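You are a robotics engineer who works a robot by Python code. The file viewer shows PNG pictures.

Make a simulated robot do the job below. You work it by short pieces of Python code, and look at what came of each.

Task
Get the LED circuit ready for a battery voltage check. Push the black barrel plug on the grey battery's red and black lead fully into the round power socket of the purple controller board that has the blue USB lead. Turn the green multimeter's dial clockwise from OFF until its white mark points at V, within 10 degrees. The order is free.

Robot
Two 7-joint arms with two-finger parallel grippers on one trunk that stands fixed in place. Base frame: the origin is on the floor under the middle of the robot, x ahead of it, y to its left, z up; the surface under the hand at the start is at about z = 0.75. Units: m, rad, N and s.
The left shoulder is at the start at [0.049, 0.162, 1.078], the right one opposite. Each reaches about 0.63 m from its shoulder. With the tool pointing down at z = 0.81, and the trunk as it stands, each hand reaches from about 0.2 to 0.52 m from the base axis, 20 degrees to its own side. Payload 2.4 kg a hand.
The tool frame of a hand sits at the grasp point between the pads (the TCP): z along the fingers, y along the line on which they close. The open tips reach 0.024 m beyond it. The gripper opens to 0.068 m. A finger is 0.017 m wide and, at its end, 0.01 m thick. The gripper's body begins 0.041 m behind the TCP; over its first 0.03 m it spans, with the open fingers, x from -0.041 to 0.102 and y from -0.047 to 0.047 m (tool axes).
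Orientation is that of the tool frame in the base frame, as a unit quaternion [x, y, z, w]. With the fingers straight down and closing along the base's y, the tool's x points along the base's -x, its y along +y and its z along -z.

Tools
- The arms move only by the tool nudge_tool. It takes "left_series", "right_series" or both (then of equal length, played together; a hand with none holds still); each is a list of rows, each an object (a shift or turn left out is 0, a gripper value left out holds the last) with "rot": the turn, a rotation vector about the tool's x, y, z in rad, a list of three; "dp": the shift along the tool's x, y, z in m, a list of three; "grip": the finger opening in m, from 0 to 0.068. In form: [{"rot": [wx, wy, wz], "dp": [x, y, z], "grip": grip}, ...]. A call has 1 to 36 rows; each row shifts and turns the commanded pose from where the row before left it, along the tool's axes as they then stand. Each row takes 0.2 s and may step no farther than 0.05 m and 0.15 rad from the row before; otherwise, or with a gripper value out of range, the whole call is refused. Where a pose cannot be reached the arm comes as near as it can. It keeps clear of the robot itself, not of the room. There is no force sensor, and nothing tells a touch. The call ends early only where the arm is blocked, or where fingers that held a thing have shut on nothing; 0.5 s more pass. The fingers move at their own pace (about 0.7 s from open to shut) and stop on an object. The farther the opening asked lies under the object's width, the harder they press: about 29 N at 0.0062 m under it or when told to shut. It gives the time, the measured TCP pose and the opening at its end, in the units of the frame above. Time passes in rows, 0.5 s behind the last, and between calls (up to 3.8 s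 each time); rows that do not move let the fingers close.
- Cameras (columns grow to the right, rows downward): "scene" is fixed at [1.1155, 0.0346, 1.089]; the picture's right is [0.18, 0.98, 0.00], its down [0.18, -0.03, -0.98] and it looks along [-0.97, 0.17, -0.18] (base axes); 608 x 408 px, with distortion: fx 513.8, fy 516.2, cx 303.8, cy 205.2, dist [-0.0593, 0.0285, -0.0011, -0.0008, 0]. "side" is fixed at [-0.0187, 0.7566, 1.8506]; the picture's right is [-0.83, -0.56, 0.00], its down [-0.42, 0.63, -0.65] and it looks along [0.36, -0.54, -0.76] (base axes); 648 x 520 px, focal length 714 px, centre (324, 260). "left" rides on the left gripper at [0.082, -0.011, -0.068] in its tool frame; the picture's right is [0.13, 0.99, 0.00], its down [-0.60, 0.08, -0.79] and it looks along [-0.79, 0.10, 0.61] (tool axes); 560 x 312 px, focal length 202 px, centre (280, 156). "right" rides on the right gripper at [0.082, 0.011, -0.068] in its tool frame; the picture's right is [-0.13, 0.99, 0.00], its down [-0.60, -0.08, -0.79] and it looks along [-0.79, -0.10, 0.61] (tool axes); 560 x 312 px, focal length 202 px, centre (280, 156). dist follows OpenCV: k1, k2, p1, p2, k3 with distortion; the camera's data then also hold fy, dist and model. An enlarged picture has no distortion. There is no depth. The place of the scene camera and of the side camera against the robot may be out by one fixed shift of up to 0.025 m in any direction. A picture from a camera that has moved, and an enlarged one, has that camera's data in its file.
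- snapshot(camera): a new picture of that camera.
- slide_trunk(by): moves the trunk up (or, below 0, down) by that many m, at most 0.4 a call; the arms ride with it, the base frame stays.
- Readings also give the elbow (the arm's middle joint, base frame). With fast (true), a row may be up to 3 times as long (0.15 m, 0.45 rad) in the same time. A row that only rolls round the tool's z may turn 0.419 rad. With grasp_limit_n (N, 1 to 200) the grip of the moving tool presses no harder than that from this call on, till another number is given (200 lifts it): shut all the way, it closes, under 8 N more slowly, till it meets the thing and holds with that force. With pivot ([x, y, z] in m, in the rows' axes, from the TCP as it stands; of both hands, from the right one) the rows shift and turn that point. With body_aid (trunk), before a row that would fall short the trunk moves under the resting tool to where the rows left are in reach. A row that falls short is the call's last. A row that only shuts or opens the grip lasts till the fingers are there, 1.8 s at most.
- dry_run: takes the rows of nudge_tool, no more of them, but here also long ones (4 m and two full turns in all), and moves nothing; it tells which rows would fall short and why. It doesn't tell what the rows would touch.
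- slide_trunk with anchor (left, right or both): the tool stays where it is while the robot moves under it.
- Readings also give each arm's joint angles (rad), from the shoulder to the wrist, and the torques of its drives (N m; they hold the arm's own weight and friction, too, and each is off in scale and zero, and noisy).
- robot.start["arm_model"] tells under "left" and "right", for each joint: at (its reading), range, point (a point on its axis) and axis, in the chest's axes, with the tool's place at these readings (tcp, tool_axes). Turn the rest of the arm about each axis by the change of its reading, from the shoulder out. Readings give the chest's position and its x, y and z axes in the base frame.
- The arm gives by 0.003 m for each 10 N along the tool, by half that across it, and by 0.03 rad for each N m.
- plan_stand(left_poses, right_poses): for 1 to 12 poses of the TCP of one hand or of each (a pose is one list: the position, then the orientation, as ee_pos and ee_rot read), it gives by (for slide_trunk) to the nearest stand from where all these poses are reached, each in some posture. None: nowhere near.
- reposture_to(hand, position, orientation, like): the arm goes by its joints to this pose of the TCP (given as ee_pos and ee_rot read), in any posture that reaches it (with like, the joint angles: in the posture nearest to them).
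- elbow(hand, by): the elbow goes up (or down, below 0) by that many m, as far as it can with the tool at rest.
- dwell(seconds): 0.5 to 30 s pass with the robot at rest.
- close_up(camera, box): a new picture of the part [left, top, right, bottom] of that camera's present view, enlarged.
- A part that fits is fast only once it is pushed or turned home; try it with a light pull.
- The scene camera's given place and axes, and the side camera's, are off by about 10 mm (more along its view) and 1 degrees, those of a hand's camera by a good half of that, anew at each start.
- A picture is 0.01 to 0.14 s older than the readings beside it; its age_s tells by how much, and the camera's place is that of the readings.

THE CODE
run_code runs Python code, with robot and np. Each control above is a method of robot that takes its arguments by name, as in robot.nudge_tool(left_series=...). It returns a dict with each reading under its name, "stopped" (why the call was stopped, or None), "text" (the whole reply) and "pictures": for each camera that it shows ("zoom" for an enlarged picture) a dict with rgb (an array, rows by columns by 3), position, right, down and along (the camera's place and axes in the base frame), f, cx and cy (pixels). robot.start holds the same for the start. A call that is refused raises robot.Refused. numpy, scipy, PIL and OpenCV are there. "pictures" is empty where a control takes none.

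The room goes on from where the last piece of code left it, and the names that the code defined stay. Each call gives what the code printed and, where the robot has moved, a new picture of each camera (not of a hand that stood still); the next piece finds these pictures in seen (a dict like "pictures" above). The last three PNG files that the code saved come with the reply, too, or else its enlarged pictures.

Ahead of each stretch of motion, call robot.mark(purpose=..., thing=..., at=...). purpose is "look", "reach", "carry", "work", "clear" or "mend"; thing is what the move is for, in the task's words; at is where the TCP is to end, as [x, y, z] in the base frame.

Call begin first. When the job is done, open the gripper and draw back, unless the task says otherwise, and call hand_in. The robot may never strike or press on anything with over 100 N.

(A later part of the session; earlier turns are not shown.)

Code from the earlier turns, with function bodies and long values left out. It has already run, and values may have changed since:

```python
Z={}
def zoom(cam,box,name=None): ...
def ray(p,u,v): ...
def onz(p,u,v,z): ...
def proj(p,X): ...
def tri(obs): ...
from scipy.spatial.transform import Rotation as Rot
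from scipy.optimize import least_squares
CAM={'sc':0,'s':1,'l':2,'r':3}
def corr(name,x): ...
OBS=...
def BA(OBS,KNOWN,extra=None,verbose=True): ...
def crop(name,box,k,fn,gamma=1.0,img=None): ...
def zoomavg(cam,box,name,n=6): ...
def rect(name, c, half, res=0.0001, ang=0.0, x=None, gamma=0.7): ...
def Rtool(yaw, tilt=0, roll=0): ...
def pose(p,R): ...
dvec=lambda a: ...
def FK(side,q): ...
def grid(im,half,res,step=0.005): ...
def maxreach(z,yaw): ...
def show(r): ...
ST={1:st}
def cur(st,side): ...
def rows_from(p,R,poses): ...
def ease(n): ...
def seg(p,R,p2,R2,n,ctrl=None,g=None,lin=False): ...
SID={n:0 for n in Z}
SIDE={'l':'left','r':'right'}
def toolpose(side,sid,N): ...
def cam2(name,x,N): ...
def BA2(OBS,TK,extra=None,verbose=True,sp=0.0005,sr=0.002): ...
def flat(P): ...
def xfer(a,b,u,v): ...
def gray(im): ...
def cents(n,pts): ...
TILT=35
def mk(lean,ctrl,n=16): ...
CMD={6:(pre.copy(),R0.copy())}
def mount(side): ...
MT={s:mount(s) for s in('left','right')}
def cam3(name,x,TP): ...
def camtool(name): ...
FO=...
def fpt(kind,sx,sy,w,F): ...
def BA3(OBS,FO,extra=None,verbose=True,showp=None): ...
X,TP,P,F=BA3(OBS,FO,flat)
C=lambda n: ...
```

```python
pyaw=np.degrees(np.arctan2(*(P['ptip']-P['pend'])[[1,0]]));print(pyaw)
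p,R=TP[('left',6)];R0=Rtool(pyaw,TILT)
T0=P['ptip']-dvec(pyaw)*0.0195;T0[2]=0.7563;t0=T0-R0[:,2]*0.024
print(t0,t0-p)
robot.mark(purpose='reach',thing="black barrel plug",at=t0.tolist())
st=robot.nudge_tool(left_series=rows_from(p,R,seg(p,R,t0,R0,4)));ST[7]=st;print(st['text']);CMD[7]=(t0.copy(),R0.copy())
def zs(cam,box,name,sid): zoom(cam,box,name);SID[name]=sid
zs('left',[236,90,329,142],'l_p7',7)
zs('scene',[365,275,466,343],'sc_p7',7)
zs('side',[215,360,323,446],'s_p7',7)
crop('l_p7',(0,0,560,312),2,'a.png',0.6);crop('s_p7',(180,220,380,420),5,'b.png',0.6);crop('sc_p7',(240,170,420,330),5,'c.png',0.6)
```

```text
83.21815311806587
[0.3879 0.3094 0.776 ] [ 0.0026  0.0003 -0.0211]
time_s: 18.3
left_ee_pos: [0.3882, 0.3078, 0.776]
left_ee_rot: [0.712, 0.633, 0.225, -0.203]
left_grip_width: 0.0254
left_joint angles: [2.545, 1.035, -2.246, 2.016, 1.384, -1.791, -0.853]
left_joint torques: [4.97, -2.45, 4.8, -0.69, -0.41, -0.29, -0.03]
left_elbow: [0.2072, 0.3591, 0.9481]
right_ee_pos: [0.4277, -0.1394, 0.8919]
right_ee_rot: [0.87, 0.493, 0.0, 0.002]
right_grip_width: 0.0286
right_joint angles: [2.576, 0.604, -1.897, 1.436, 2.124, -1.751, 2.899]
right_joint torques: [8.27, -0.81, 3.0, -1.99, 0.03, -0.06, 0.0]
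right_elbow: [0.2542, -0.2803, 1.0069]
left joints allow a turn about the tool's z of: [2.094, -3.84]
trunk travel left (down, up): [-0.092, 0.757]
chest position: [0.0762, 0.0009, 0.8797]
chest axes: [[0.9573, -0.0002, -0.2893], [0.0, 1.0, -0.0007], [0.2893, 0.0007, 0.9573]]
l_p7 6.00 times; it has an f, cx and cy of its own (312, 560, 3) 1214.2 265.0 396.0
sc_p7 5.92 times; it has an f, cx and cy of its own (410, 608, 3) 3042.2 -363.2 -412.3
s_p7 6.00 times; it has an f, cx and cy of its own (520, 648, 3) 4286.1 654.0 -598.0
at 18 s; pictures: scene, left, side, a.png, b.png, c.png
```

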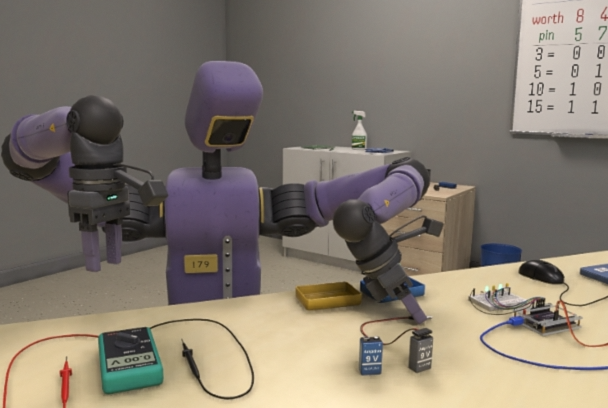

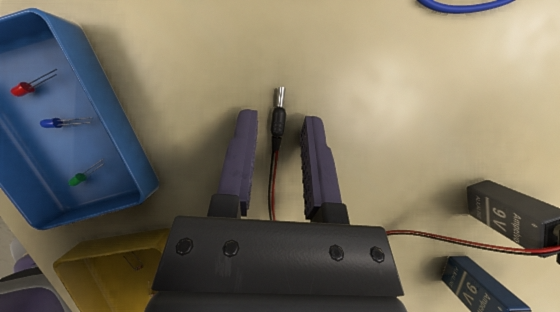

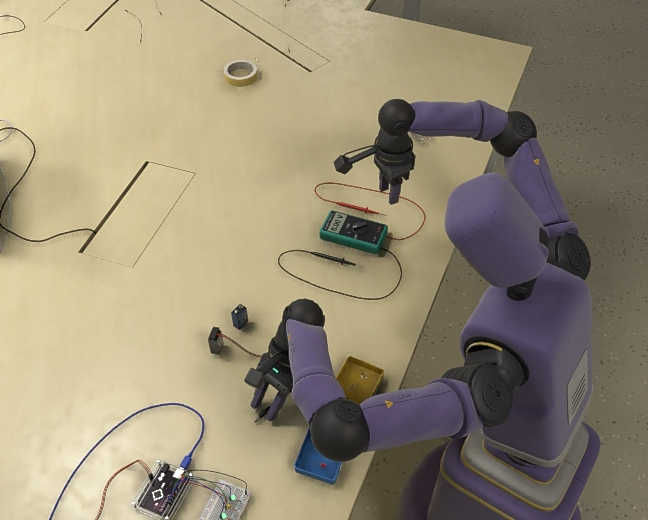

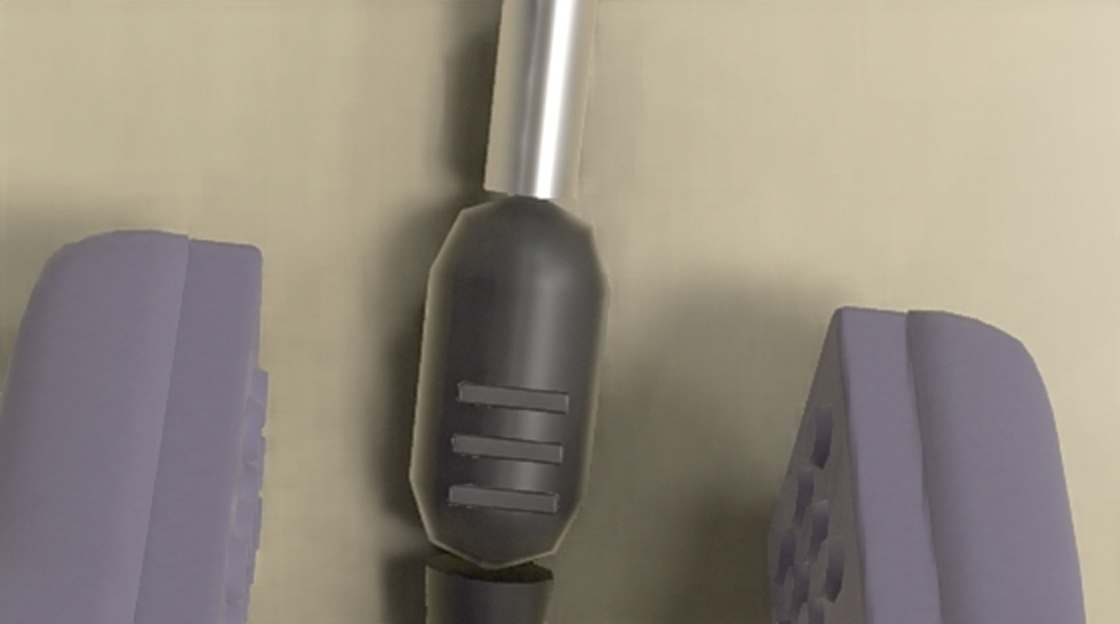

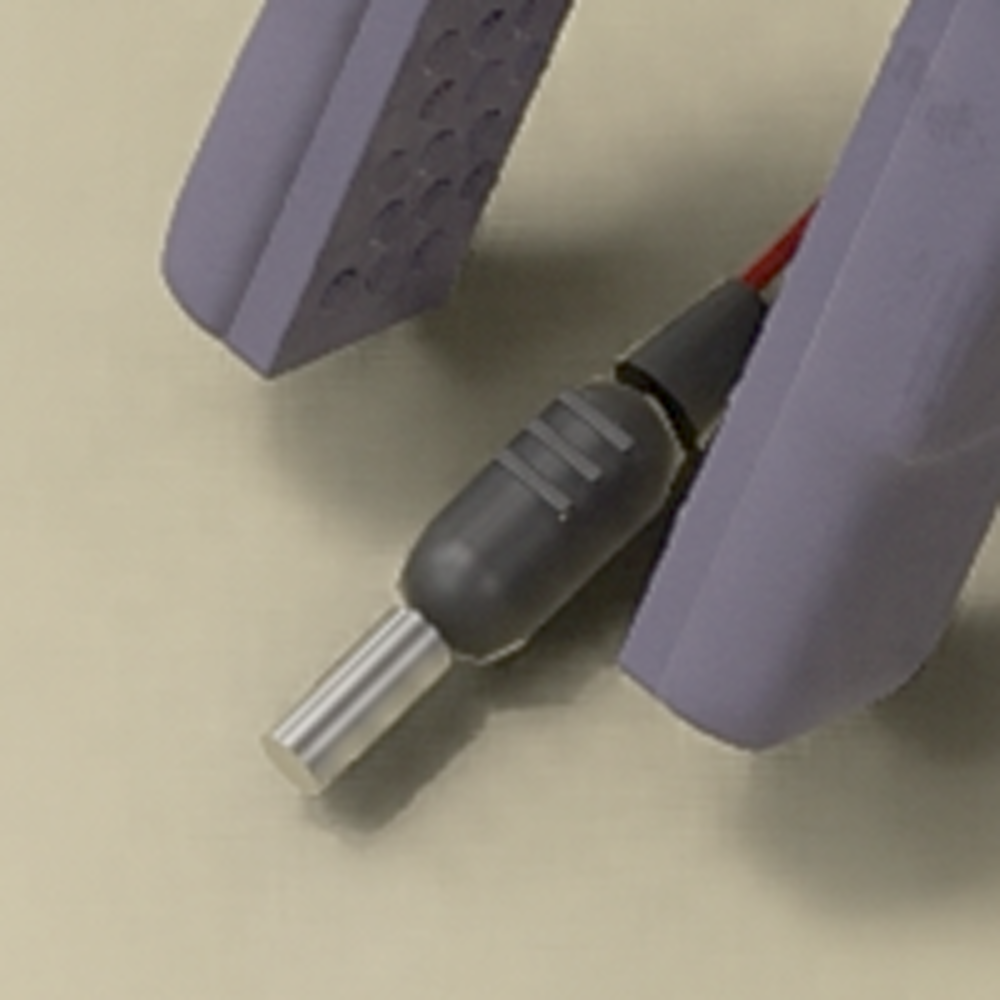

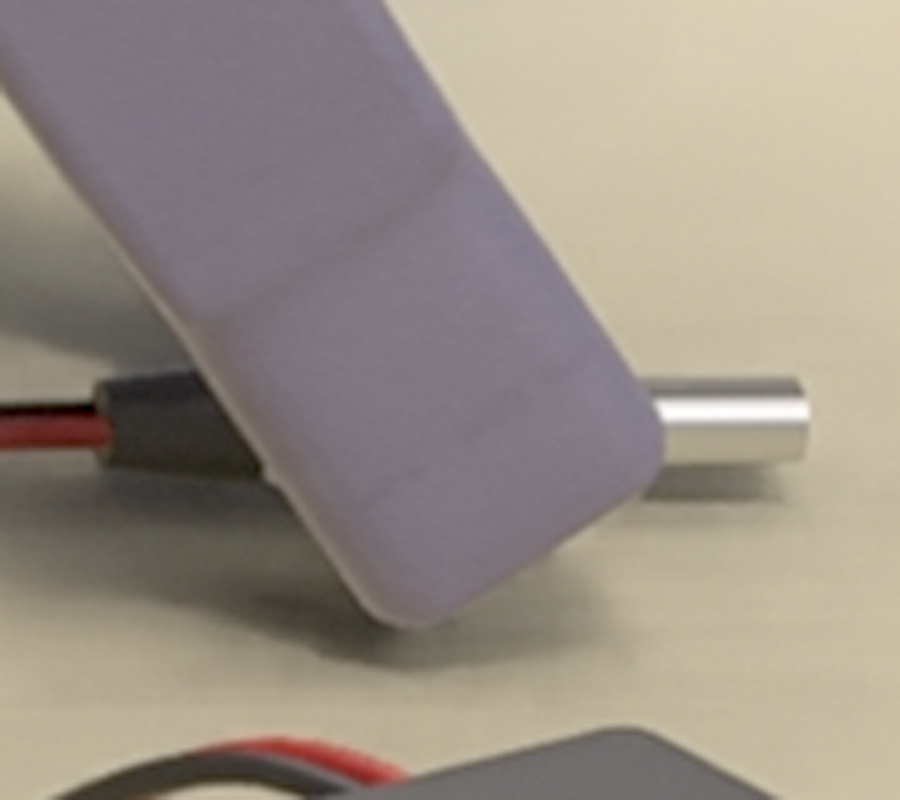

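```python
zs('left',[236,80,329,132],'l_p7b',7)
zs('left',[236,110,329,162],'l_p7c',7)
FO+=[('s_p7',233.4,295.8,'left','c',1,1),('s_p7',268.6,280,'left','c',-1,1),('s_p7',303.2,353.2,'left','c',1,-1),('sc_p7',348.2,280.6,'left','o',0,1)]
X,TP,P,F=BA3(OBS,FO,flat,showp=['ptip','pend'])
print(proj(C('l_p7b'),P['ptip']),proj(C('l_p7c'),P['pend']))
crop('l_p7b',(200,20,360,180),5,'a.png',0.7);crop('l_p7c',(160,150,320,310),5,'b.png',0.6)
```

```text
l_p7b 6.00 times; it has an f, cx and cy of its own (312, 560, 3) 1214.2 265.0 456.0
l_p7c 6.00 times; it has an f, cx and cy of its own (312, 560, 3) 1214.2 265.0 276.0
cost 56.516171086803034 173
[[-0.0257  0.0131  0.0022 -0.0049 -0.0066 -0.0149]
 [ 0.0049 -0.002   0.014  -0.0085 -0.0019 -0.0057]
 [ 0.0018 -0.0034  0.0017 -0.0017 -0.014  -0.0041]
 [-0.0034  0.0001  0.0076  0.0005 -0.0028 -0.0014]]
F [0.008  0.0008 0.024  0.0089]
('left', 0) [0.3137 0.3038 1.1237] read-true [ 0.0002 -0.0004 -0.0003] cam-true [-0.0016  0.0006 -0.0003] [-0.0005 -0.0003 -0.0006] 0.0682
('left', 1) [0.3395 0.3032 0.8996] read-true [-0.0006 -0.0007  0.    ] cam-true [0.0014 0.0009 0.0005] [-0.0003 -0.0002  0.0017] 0.0681
('left', 6) [0.3852 0.309  0.7969] read-true [ 0.     -0.0013  0.0006] cam-true [0.001  0.001  0.0006] [ 0.0004  0.0007 -0.0009] 0.0255
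('left', 7) [0.3888 0.3082 0.7766] read-true [-0.0006 -0.0004 -0.0006] cam-true  [-0.     -0.0001 -0.0002] 0.0254
('right', 0) [ 0.3268 -0.0192  1.0904] read-true [ 0.0016 -0.0011  0.0004] cam-true [0.     0.     0.0002] [-0.0021  0.0001  0.0012] 0.0678
('right', 1) [ 0.3262 -0.0194  0.8916] read-true [-0.0015 -0.0001 -0.0014] cam-true [ 0.001   0.0009 -0.0004] [ 0.0009 -0.0003  0.0017] 0.0679
('right', 2) [ 0.4725 -0.1086  0.825 ] read-true [-0.0007  0.0001  0.0001] cam-true [-0.0001  0.0003  0.0004] [0.0001 0.0013 0.0009] 0.0282
ptip [0.3917 0.3424 0.7547] [0.0004 0.0004 0.0005]
pend [0.3873 0.3049 0.755 ] [0.0004 0.0004 0.0005]
  res pend s_plug [-1.4  0. ]
  res mark r_mm2 [ 0.3 -2. ]
  res mark s_mm [-0.2 -1.2]
  res rprobe r_mm2 [0.  1.5]
  res rprobe s_mm [1.3 1.1]
  res s_rf c -1 -1 [ 0.3 -1.9]
[277.2496  42.5156] [237.2833 241.58  ]
at 18 s; pictures: a.png, b.png
```

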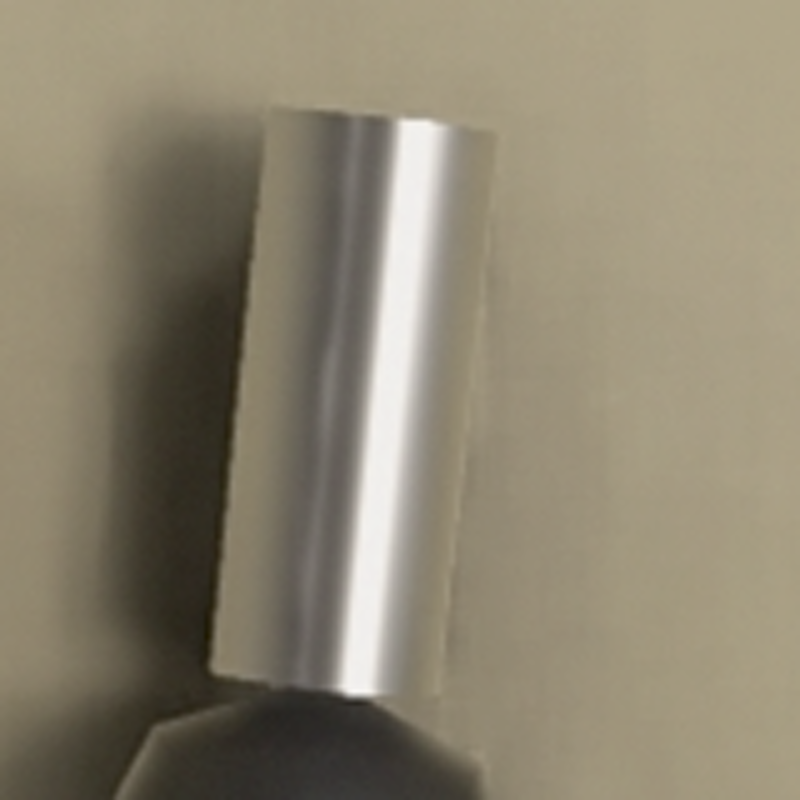

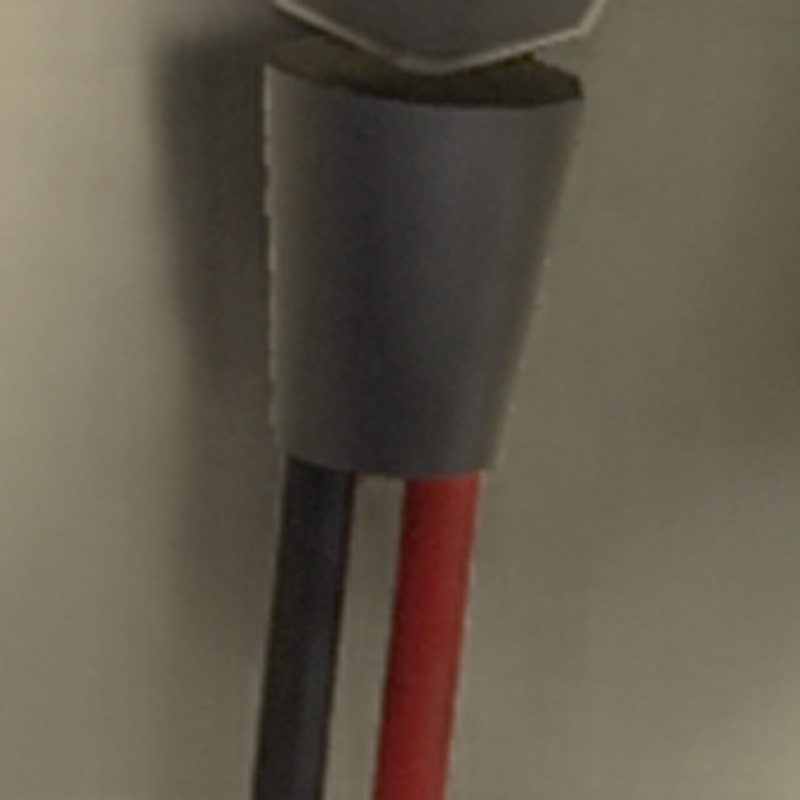

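```python
OBS['ptip'].append(('l_p7b',276.4,43.4));OBS['pend'].append(('l_p7c',237,241.4))
p,R=TP[('left',7)];tg=p+[-0.0009,0.0009,-0.0009]
robot.mark(purpose='reach',thing="black barrel plug",at=tg.tolist())
st=robot.nudge_tool(left_series=rows_from(p,R,[(tg,R),(tg,R,0.0)]),grasp_limit_n=200);ST[8]=st;print(st['text'])
zs('left',[236,80,329,132],'l_p8b',8)
zs('left',[236,110,329,162],'l_p8c',8)
zs('scene',[365,275,466,343],'sc_p8',8)
zs('side',[215,360,323,446],'s_p8',8)
crop(None,(100,0,420,492),3,'a.png',0.6,img=np.vstack([Z['l_p8b']['rgb'][:180],Z['l_p8c']['rgb']]));crop('s_p8',(180,220,380,420),5,'b.png',0.6);crop('sc_p8',(240,170,420,330),5,'c.png',0.6)
```

```text
time_s: 19.0
left_ee_pos: [0.3874, 0.3103, 0.775]
left_ee_rot: [0.713, 0.633, 0.227, -0.199]
left_grip_width: 0.0078
left_joint angles: [2.548, 1.049, -2.248, 2.026, 1.374, -1.787, -0.852]
left_joint torques: [4.64, -2.37, 4.58, -1.15, -0.43, -0.26, -0.08]
left_elbow: [0.2053, 0.3563, 0.9515]
right_ee_pos: [0.4277, -0.1395, 0.8919]
right_ee_rot: [0.87, 0.493, 0.001, 0.001]
right_grip_width: 0.0286
right_joint angles: [2.576, 0.604, -1.897, 1.436, 2.124, -1.751, 2.899]
right_joint torques: [8.02, -1.15, 2.91, -2.07, 0.03, -0.06, 0.0]
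right_elbow: [0.2542, -0.2803, 1.0069]
left joints allow a turn about the tool's z of: [2.094, -3.84]
trunk travel left (down, up): [-0.092, 0.757]
chest position: [0.0761, 0.0009, 0.8797]
chest axes: [[0.9573, -0.0002, -0.2891], [0.0, 1.0, -0.0007], [0.2891, 0.0007, 0.9573]]
l_p8b 6.00 times; it has an f, cx and cy of its own (312, 560, 3) 1214.2 265.0 456.0
l_p8c 6.00 times; it has an f, cx and cy of its own (312, 560, 3) 1214.2 265.0 276.0
sc_p8 5.92 times; it has an f, cx and cy of its own (410, 608, 3) 3042.2 -363.2 -412.3
s_p8 6.00 times; it has an f, cx and cy of its own (520, 648, 3) 4286.1 654.0 -598.0
at 19 s; pictures: scene, left, side, a.png, b.png, c.png
```

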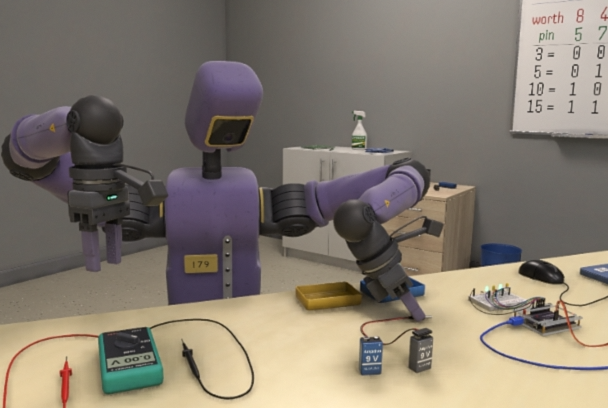

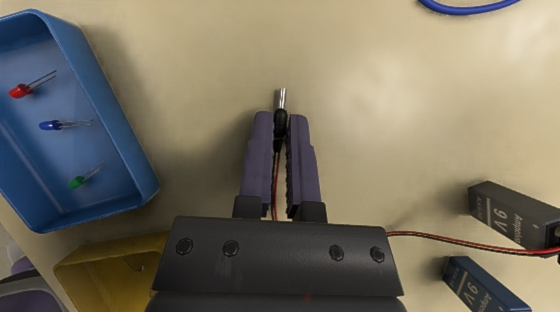

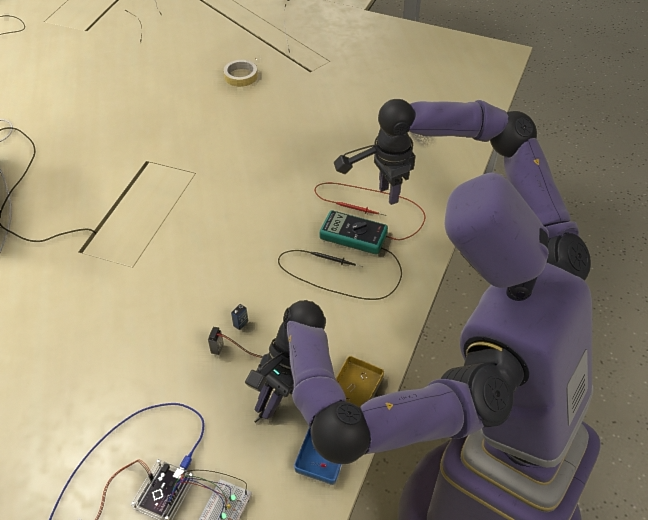

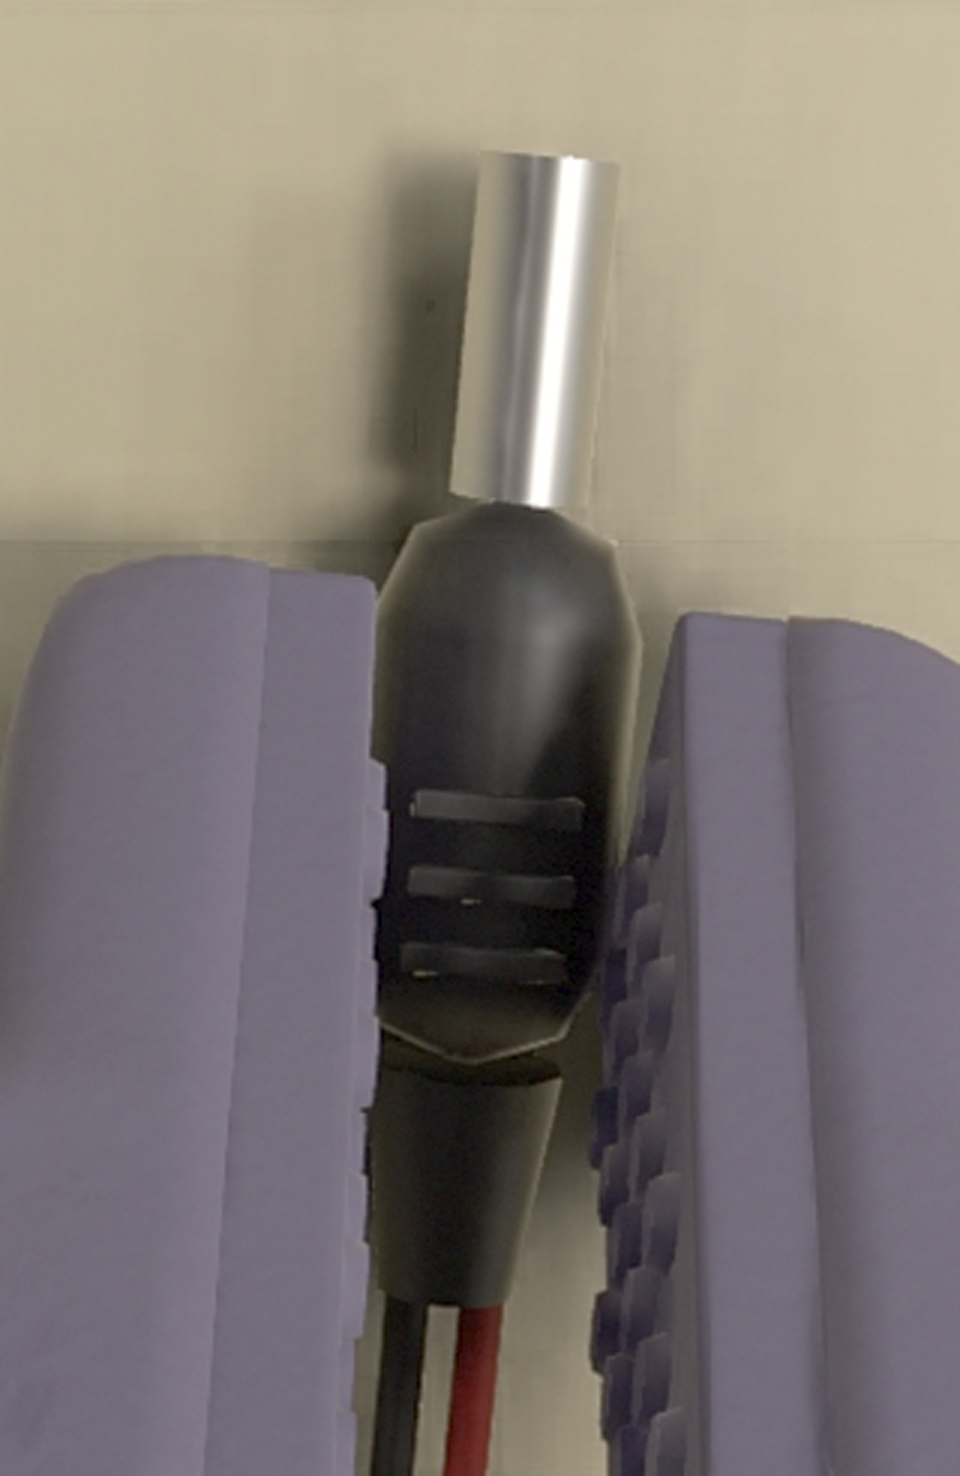

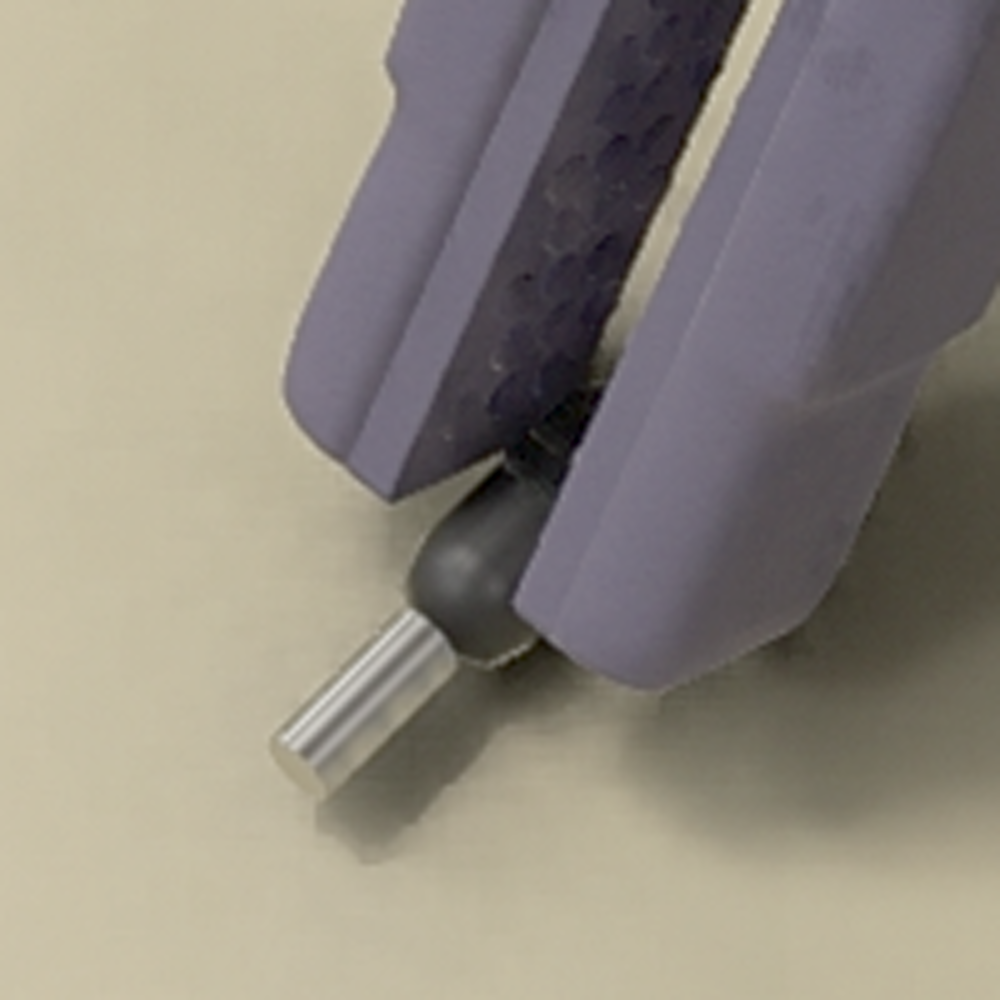

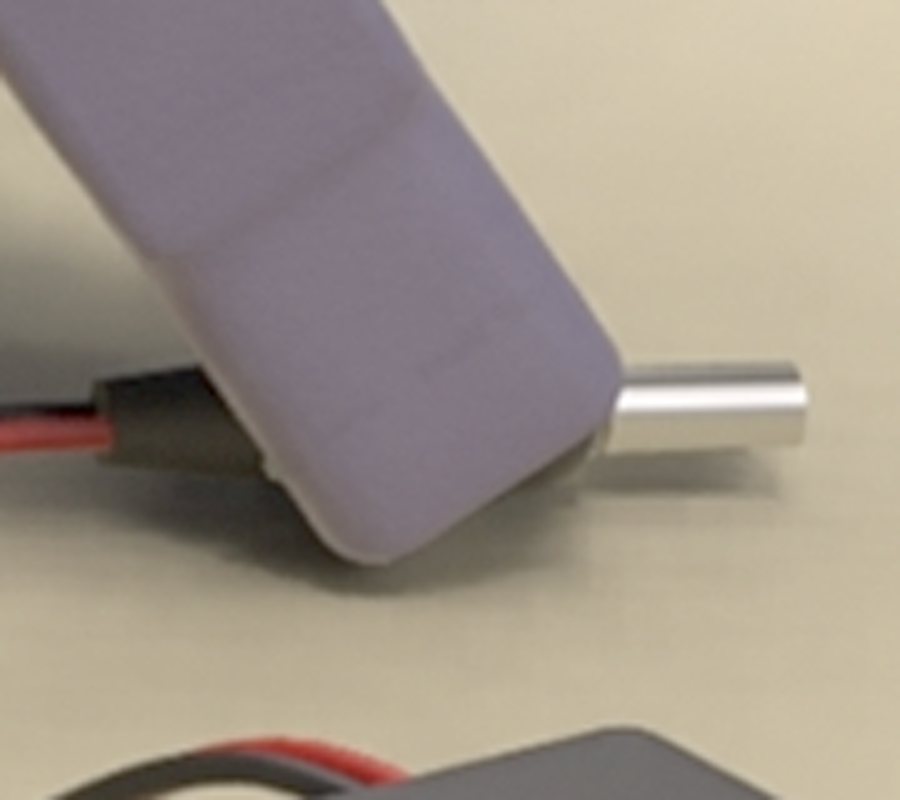

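```python
OBS['tip8']=[('l_p8b',283.7,52.0),('s_p8',239.4,373.6),('sc_p8',399.0,250.0)]
OBS['end8']=[('l_p8c',248.3,252.0),('sc_p8',260,254.2)]
FO+=[('l_p8b',225.3,192.3,'left','c',1,-1),('l_p8b',327,203.7,'left','c',1,1),('s_p8',258.2,320.4,'left','c',1,1),('s_p8',282.2,340.4,'left','c',1,-1),('sc_p8',339.8,268.2,'left','o',0,1)]
X,TP,P,F=BA3(OBS,FO,flat,showp=['ptip','pend','tip8','end8','A','B','C','D'])
p,R=TP[('left',8)];tipT=R.T@(P['tip8']-p);endT=R.T@(P['end8']-p);ax=(tipT-endT);print(tipT,endT,np.linalg.norm(ax),np.degrees(np.arctan2(ax[2],ax[0])),np.degrees(np.arcsin(ax[1]/np.linalg.norm(ax))))
crop('l_board1',(30,180,150,300),7,'a.png',0.6)
crop('sc_board',(222,158,272,213),16,'b.png',0.7)
```

```text
cost 64.55509333466487 203
[[-0.0254  0.0127  0.0012 -0.0053 -0.0066 -0.0154]
 [ 0.0052 -0.0021  0.0122 -0.0087 -0.0023 -0.0055]
 [ 0.0018 -0.0033  0.0013 -0.0017 -0.0137 -0.004 ]
 [-0.0035  0.0002  0.0074  0.0003 -0.0025 -0.0011]]
F [0.008  0.0008 0.0239 0.0089]
('left', 0) [0.3137 0.3042 1.124 ] read-true [ 0.0002 -0.0008 -0.0006] cam-true [-0.0016  0.0003 -0.0006] [-0.0003 -0.0004 -0.0006] 0.0682
('left', 1) [0.3395 0.3037 0.8996] read-true [-0.0006 -0.0012  0.    ] cam-true [0.0014 0.0004 0.0005] [-0.0002 -0.0002  0.0017] 0.0681
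('left', 6) [0.3852 0.3097 0.7967] read-true [-0.     -0.002   0.0008] cam-true [0.001  0.0003 0.0008] [ 0.0006  0.0009 -0.0008] 0.0255
('left', 7) [0.3889 0.3089 0.7765] read-true [-0.0007 -0.0011 -0.0005] cam-true [-0.0002  0.0018 -0.0001] [ 0.0002  0.0001 -0.0008] 0.0254
('left', 8) [0.3874 0.31   0.7755] read-true [-0.      0.0003 -0.0005] cam-true [0.0005 0.0022 0.0005] [ 0.0011 -0.0008  0.001 ] 0.0079
('right', 0) [ 0.3268 -0.0192  1.0905] read-true [ 0.0016 -0.0011  0.0003] cam-true [ 0.0001 -0.      0.0001] [-0.002   0.0001  0.0012] 0.0678
('right', 1) [ 0.3262 -0.0193  0.8915] read-true [-0.0015 -0.0002 -0.0013] cam-true [ 0.001   0.0007 -0.0003] [ 0.0009 -0.0003  0.0017] 0.0679
('right', 2) [ 0.4727 -0.1085  0.8248] read-true [-0.0009 -0.      0.0003] cam-true [-0.0002  0.0002  0.0005] [0.0002 0.0013 0.0009] 0.0282
A [0.4713 0.4879 0.7681] [0.0005 0.0005 0.0005]
B [0.4136 0.4761 0.768 ] [0.0005 0.0005 0.0005]
C [0.4564 0.5603 0.7682] [0.0006 0.0006 0.0006]
D [0.3988 0.5483 0.7681] [0.0006 0.0005 0.0005]
ptip [0.3918 0.343  0.7547] [0.0004 0.0004 0.0005]
pend [0.3873 0.3055 0.755 ] [0.0003 0.0003 0.0005]
tip8 [0.3911 0.3432 0.7553] [0.0004 0.0004 0.0005]
end8 [0.3871 0.3056 0.7547] [0.0004 0.0003 0.0005]
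  res pend s_plug [-1.5  0. ]
  res mark r_mm2 [ 0.3 -2. ]
  res mark s_mm [-0.2 -1.2]
  res rprobe r_mm2 [-0.   1.5]
  res rprobe s_mm [1.3 1.1]
  res s_rf c -1 -1 [ 0.3 -1.9]
[ 0.0156 -0.0004  0.0358] [-0.0157  0.0002  0.0145] 0.03783667964709222 34.248769967365824 -0.8501203091207082
at 19 s; pictures: a.png, b.png
```

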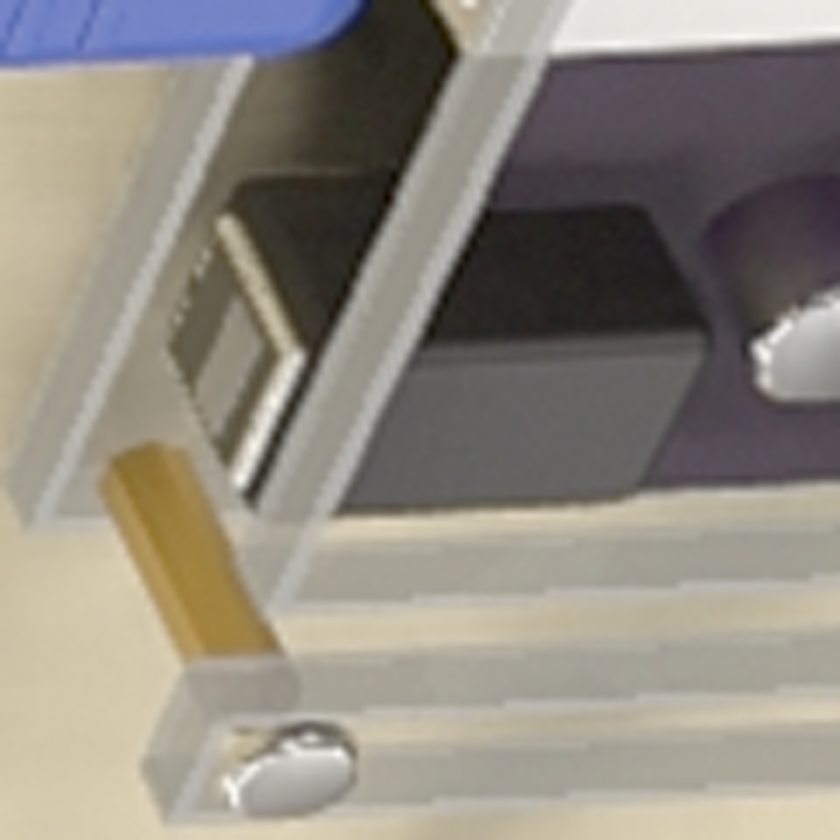

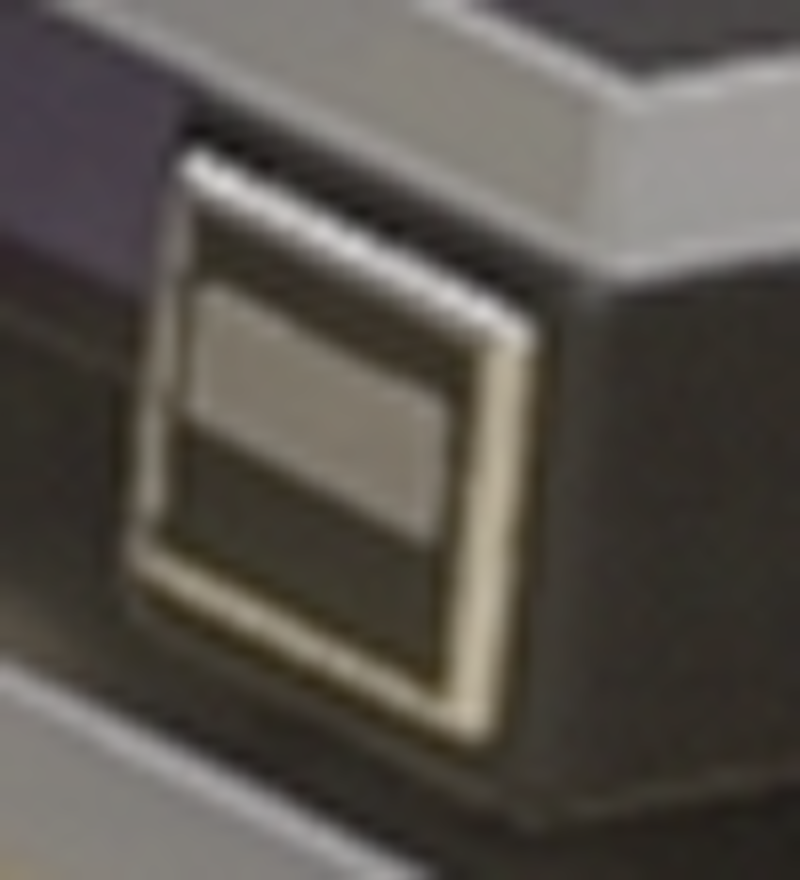

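```python
OBS['S']=[('sc_board',241.5,185.6),('l_board1',61.7,229.9)]
X,TP,P,F=BA3(OBS,FO,flat,verbose=False)
S=P['S'];byaw=np.degrees(np.arctan2(*(P['C']+P['D']-P['A']-P['B'])[[1,0]]));d=dvec(byaw);lat=dvec(byaw-90);print(S,byaw,[proj(C(n),S)-[u,v] for n,u,v in OBS['S']])
p,R=TP[('left',8)];tipT=R.T@(P['tip8']-p);endT=R.T@(P['end8']-p)
R1=Rtool(byaw-0.7,34.3)
tipgoal=S-d*0.010+[0,0,0.001];tg=tipgoal-R1@tipT
n=13;w=Rot.from_matrix(R.T@R1).as_rotvec()
c1=p+[0.008,0.005,0.03];c2=tg-d*0.085+[0,0,0.012]
path=[((1-s)**3*p+3*s*(1-s)**2*c1+3*s*s*(1-s)*c2+s**3*tg,R@Rot.from_rotvec(w*min(1,s*1.15)).as_matrix()) for s in ease(n)]
for q,Q in path: print(q+Q@tipT)
t=robot.dry_run(left_series=rows_from(p,R,path+[(tg+d*0.03,R1)]))['text'];print(t)
if 'every row' in t and abs(S[2]-0.76)<0.002:
    robot.mark(purpose='carry',thing="black barrel plug",at=tg.tolist())
    st=robot.nudge_tool(left_series=rows_from(p,R,path));ST[9]=st;print(st['text'],tg);CMD[9]=(tg.copy(),R1.copy())
    zs('left',[236,55,329,107],'l_a9',9)
    zs('scene',[475,285,576,353],'sc_9',9)
    zs('side',[120,425,228,511],'s_9',9)
```

```text
[0.4587 0.4818 0.7598] 101.59699222658415 [array([-0.4503,  0.4506]), array([0.4075, 0.4256])]
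[0.3922 0.3442 0.7592]
[0.395  0.3462 0.7636]
[0.4003 0.3497 0.7677]
[0.408  0.3552 0.771 ]
[0.4179 0.3628 0.7731]
[0.4289 0.3728 0.7738]
[0.4399 0.385  0.7734]
[0.4495 0.3991 0.7719]
[0.4568 0.4146 0.7697]
[0.4612 0.4306 0.7672]
[0.4627 0.4463 0.7647]
[0.4624 0.4606 0.7625]
[0.4607 0.472  0.7608]
every row is in reach
time_s: 22.4
left_ee_pos: [0.4668, 0.4406, 0.7822]
left_ee_rot: [0.606, 0.739, 0.185, -0.229]
left_grip_width: 0.0078
left_joint angles: [2.267, 0.831, -2.196, 0.937, 1.389, -1.614, -1.358]
left_joint torques: [6.34, -2.41, 3.42, -1.22, -0.52, -0.12, -0.04]
left_elbow: [0.2598, 0.324, 0.9307]
right_ee_pos: [0.4277, -0.1392, 0.8919]
right_ee_rot: [0.87, 0.493, 0.0, 0.002]
right_grip_width: 0.0286
right_joint angles: [2.578, 0.606, -1.895, 1.44, 2.124, -1.751, 2.901]
right_joint torques: [8.07, -1.11, 2.99, -1.95, 0.01, -0.06, 0.01]
right_elbow: [0.2542, -0.2803, 1.0069]
left joints allow a turn about the tool's z of: [1.571, -4.363]
trunk travel left (down, up): [-0.092, 0.757]
chest position: [0.0766, 0.0013, 0.8796]
chest axes: [[0.9571, -0.0003, -0.2897], [0.0, 1.0, -0.0011], [0.2897, 0.001, 0.9571]] [0.4673 0.4396 0.7816]
l_a9 6.00 times; it has an f, cx and cy of its own (312, 560, 3) 1214.2 265.0 606.0
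sc_9 5.78 times; it has an f, cx and cy of its own (410, 608, 3) 2970.5 -998.5 -461.5
s_9 6.00 times; it has an f, cx and cy of its own (520, 648, 3) 4286.1 1224.0 -988.0
at 22 s; pictures: scene, left, side, 309_zoom.png, 310_zoom.png, 311_zoom.png
```

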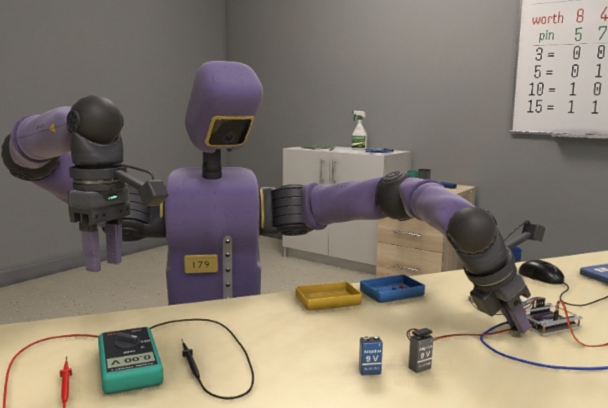

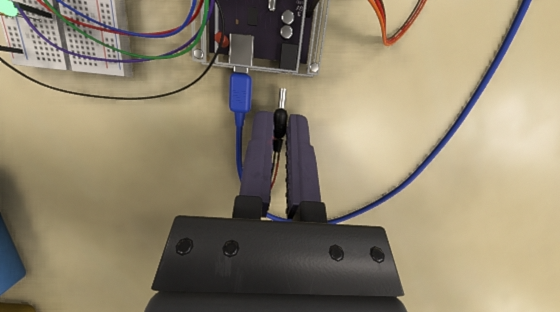

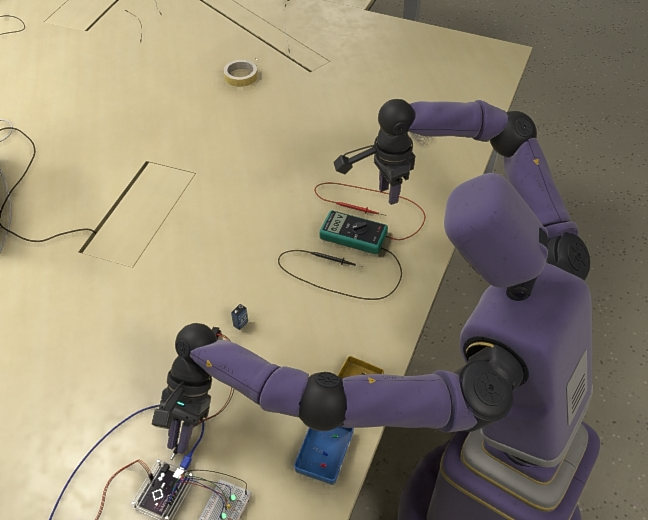

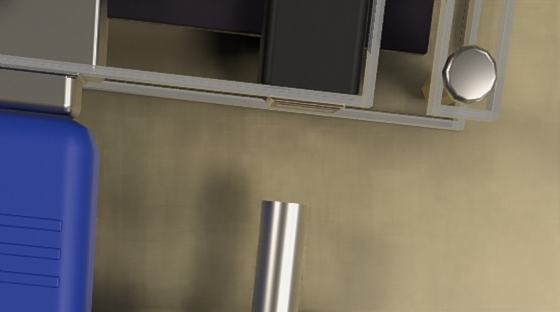

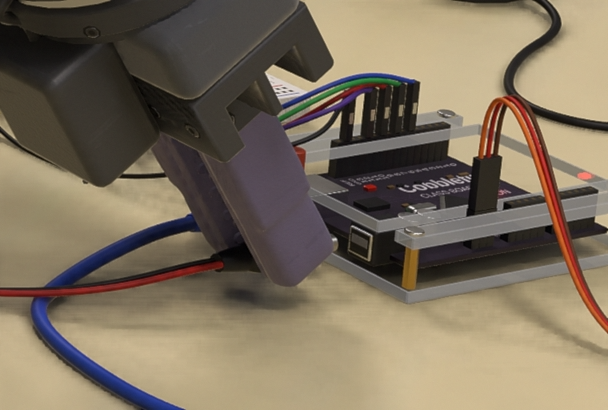

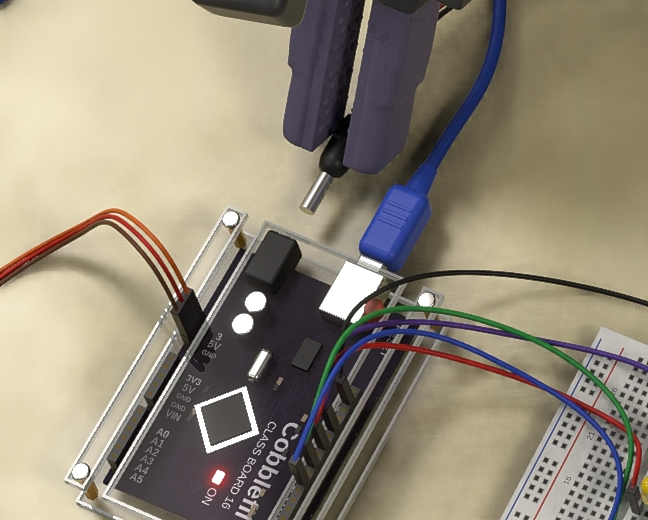

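```python
zs('left',[236,80,329,132],'l_p9b',9)
zs('left',[236,110,329,162],'l_p9c',9)
zs('left',[185,30,278,82],'l_b9',9)
zs('left',[236,0,329,52],'l_c9',9)
crop('l_a9',(230,30,530,312),4,'a.png',0.7)
crop('s_9',(210,110,450,350),5,'b.png',0.7)
crop('sc_9',(200,200,440,320),6,'c.png',0.6)
```

```text
l_p9b 6.00 times; it has an f, cx and cy of its own (312, 560, 3) 1214.2 265.0 456.0
l_p9c 6.00 times; it has an f, cx and cy of its own (312, 560, 3) 1214.2 265.0 276.0
l_b9 6.00 times; it has an f, cx and cy of its own (312, 560, 3) 1214.2 571.0 756.0
l_c9 6.00 times; it has an f, cx and cy of its own (312, 560, 3) 1214.2 265.0 936.0
at 22 s; pictures: a.png, b.png, c.png
```

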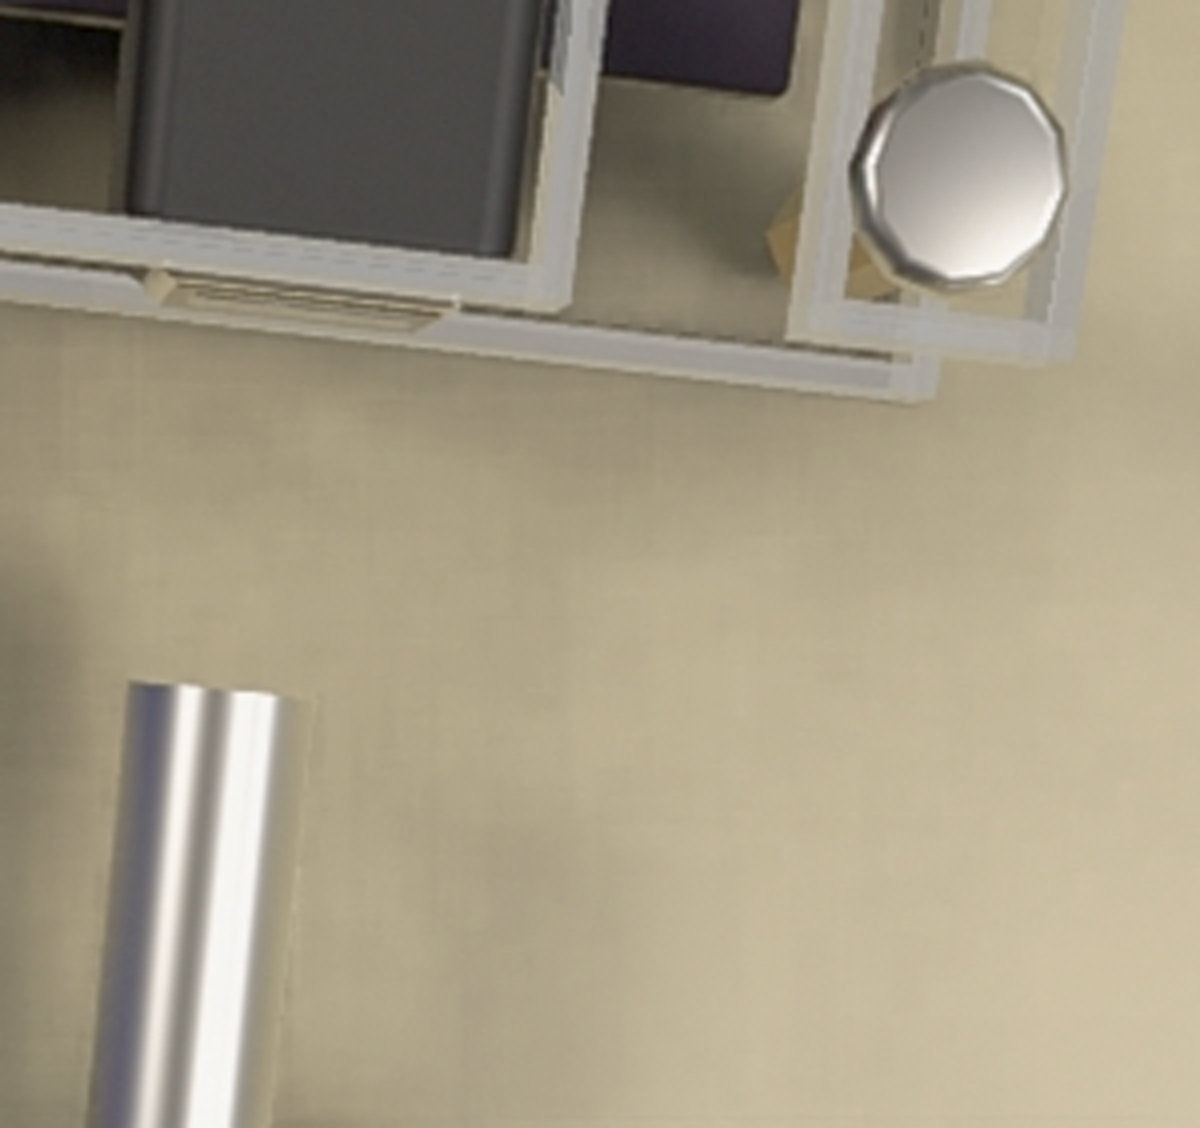

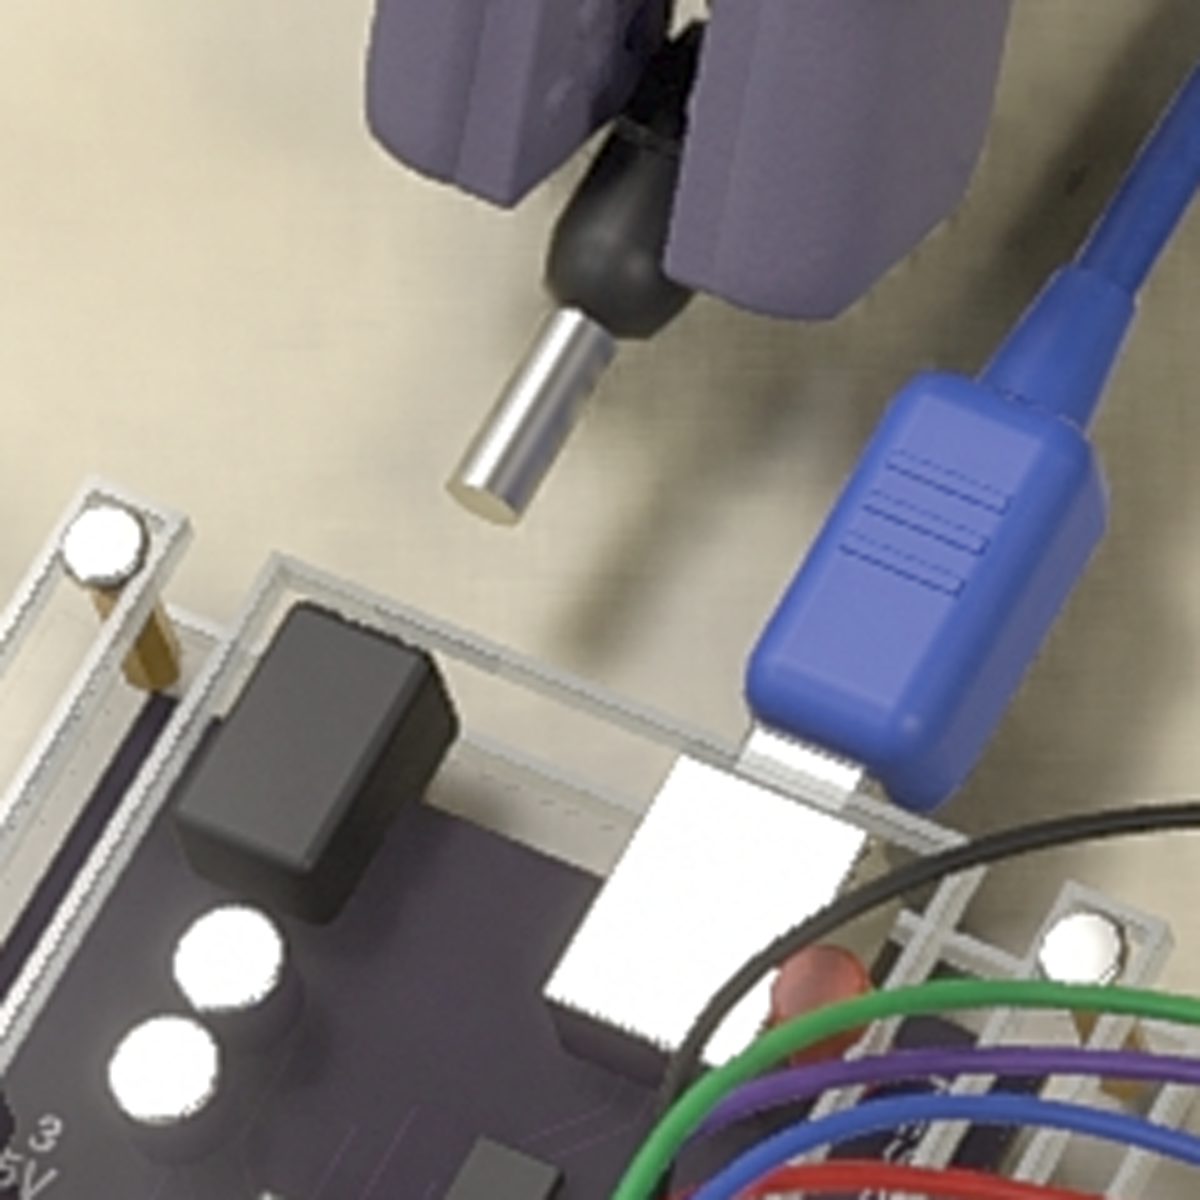

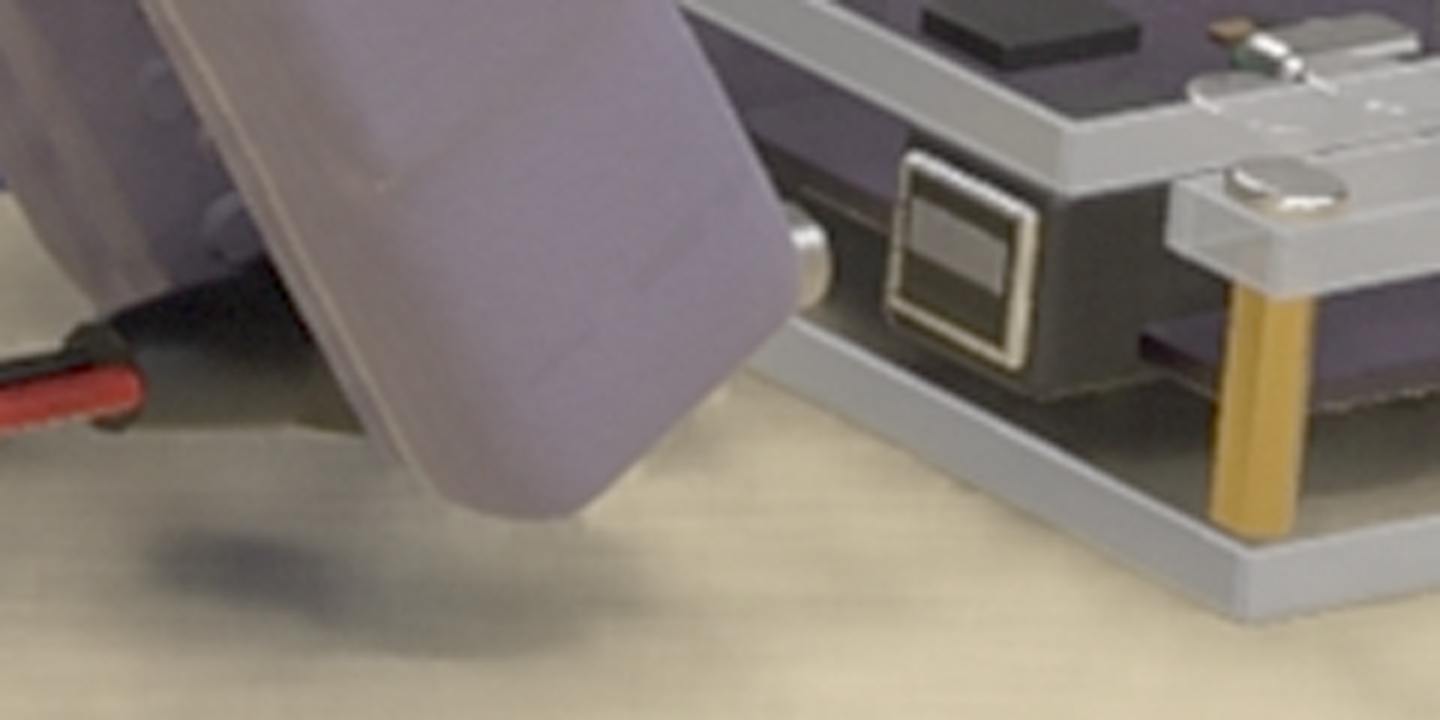

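```python
crop(None,(100,0,420,492),3,'a.png',0.6,img=np.vstack([Z['l_p9b']['rgb'][:180],Z['l_p9c']['rgb']]))
crop('l_b9',(0,0,560,312),2,'b.png',0.7)
crop('l_c9',(0,0,560,312),2,'c.png',0.7)
```

```text
at 22 s; pictures: a.png, b.png, c.png
```

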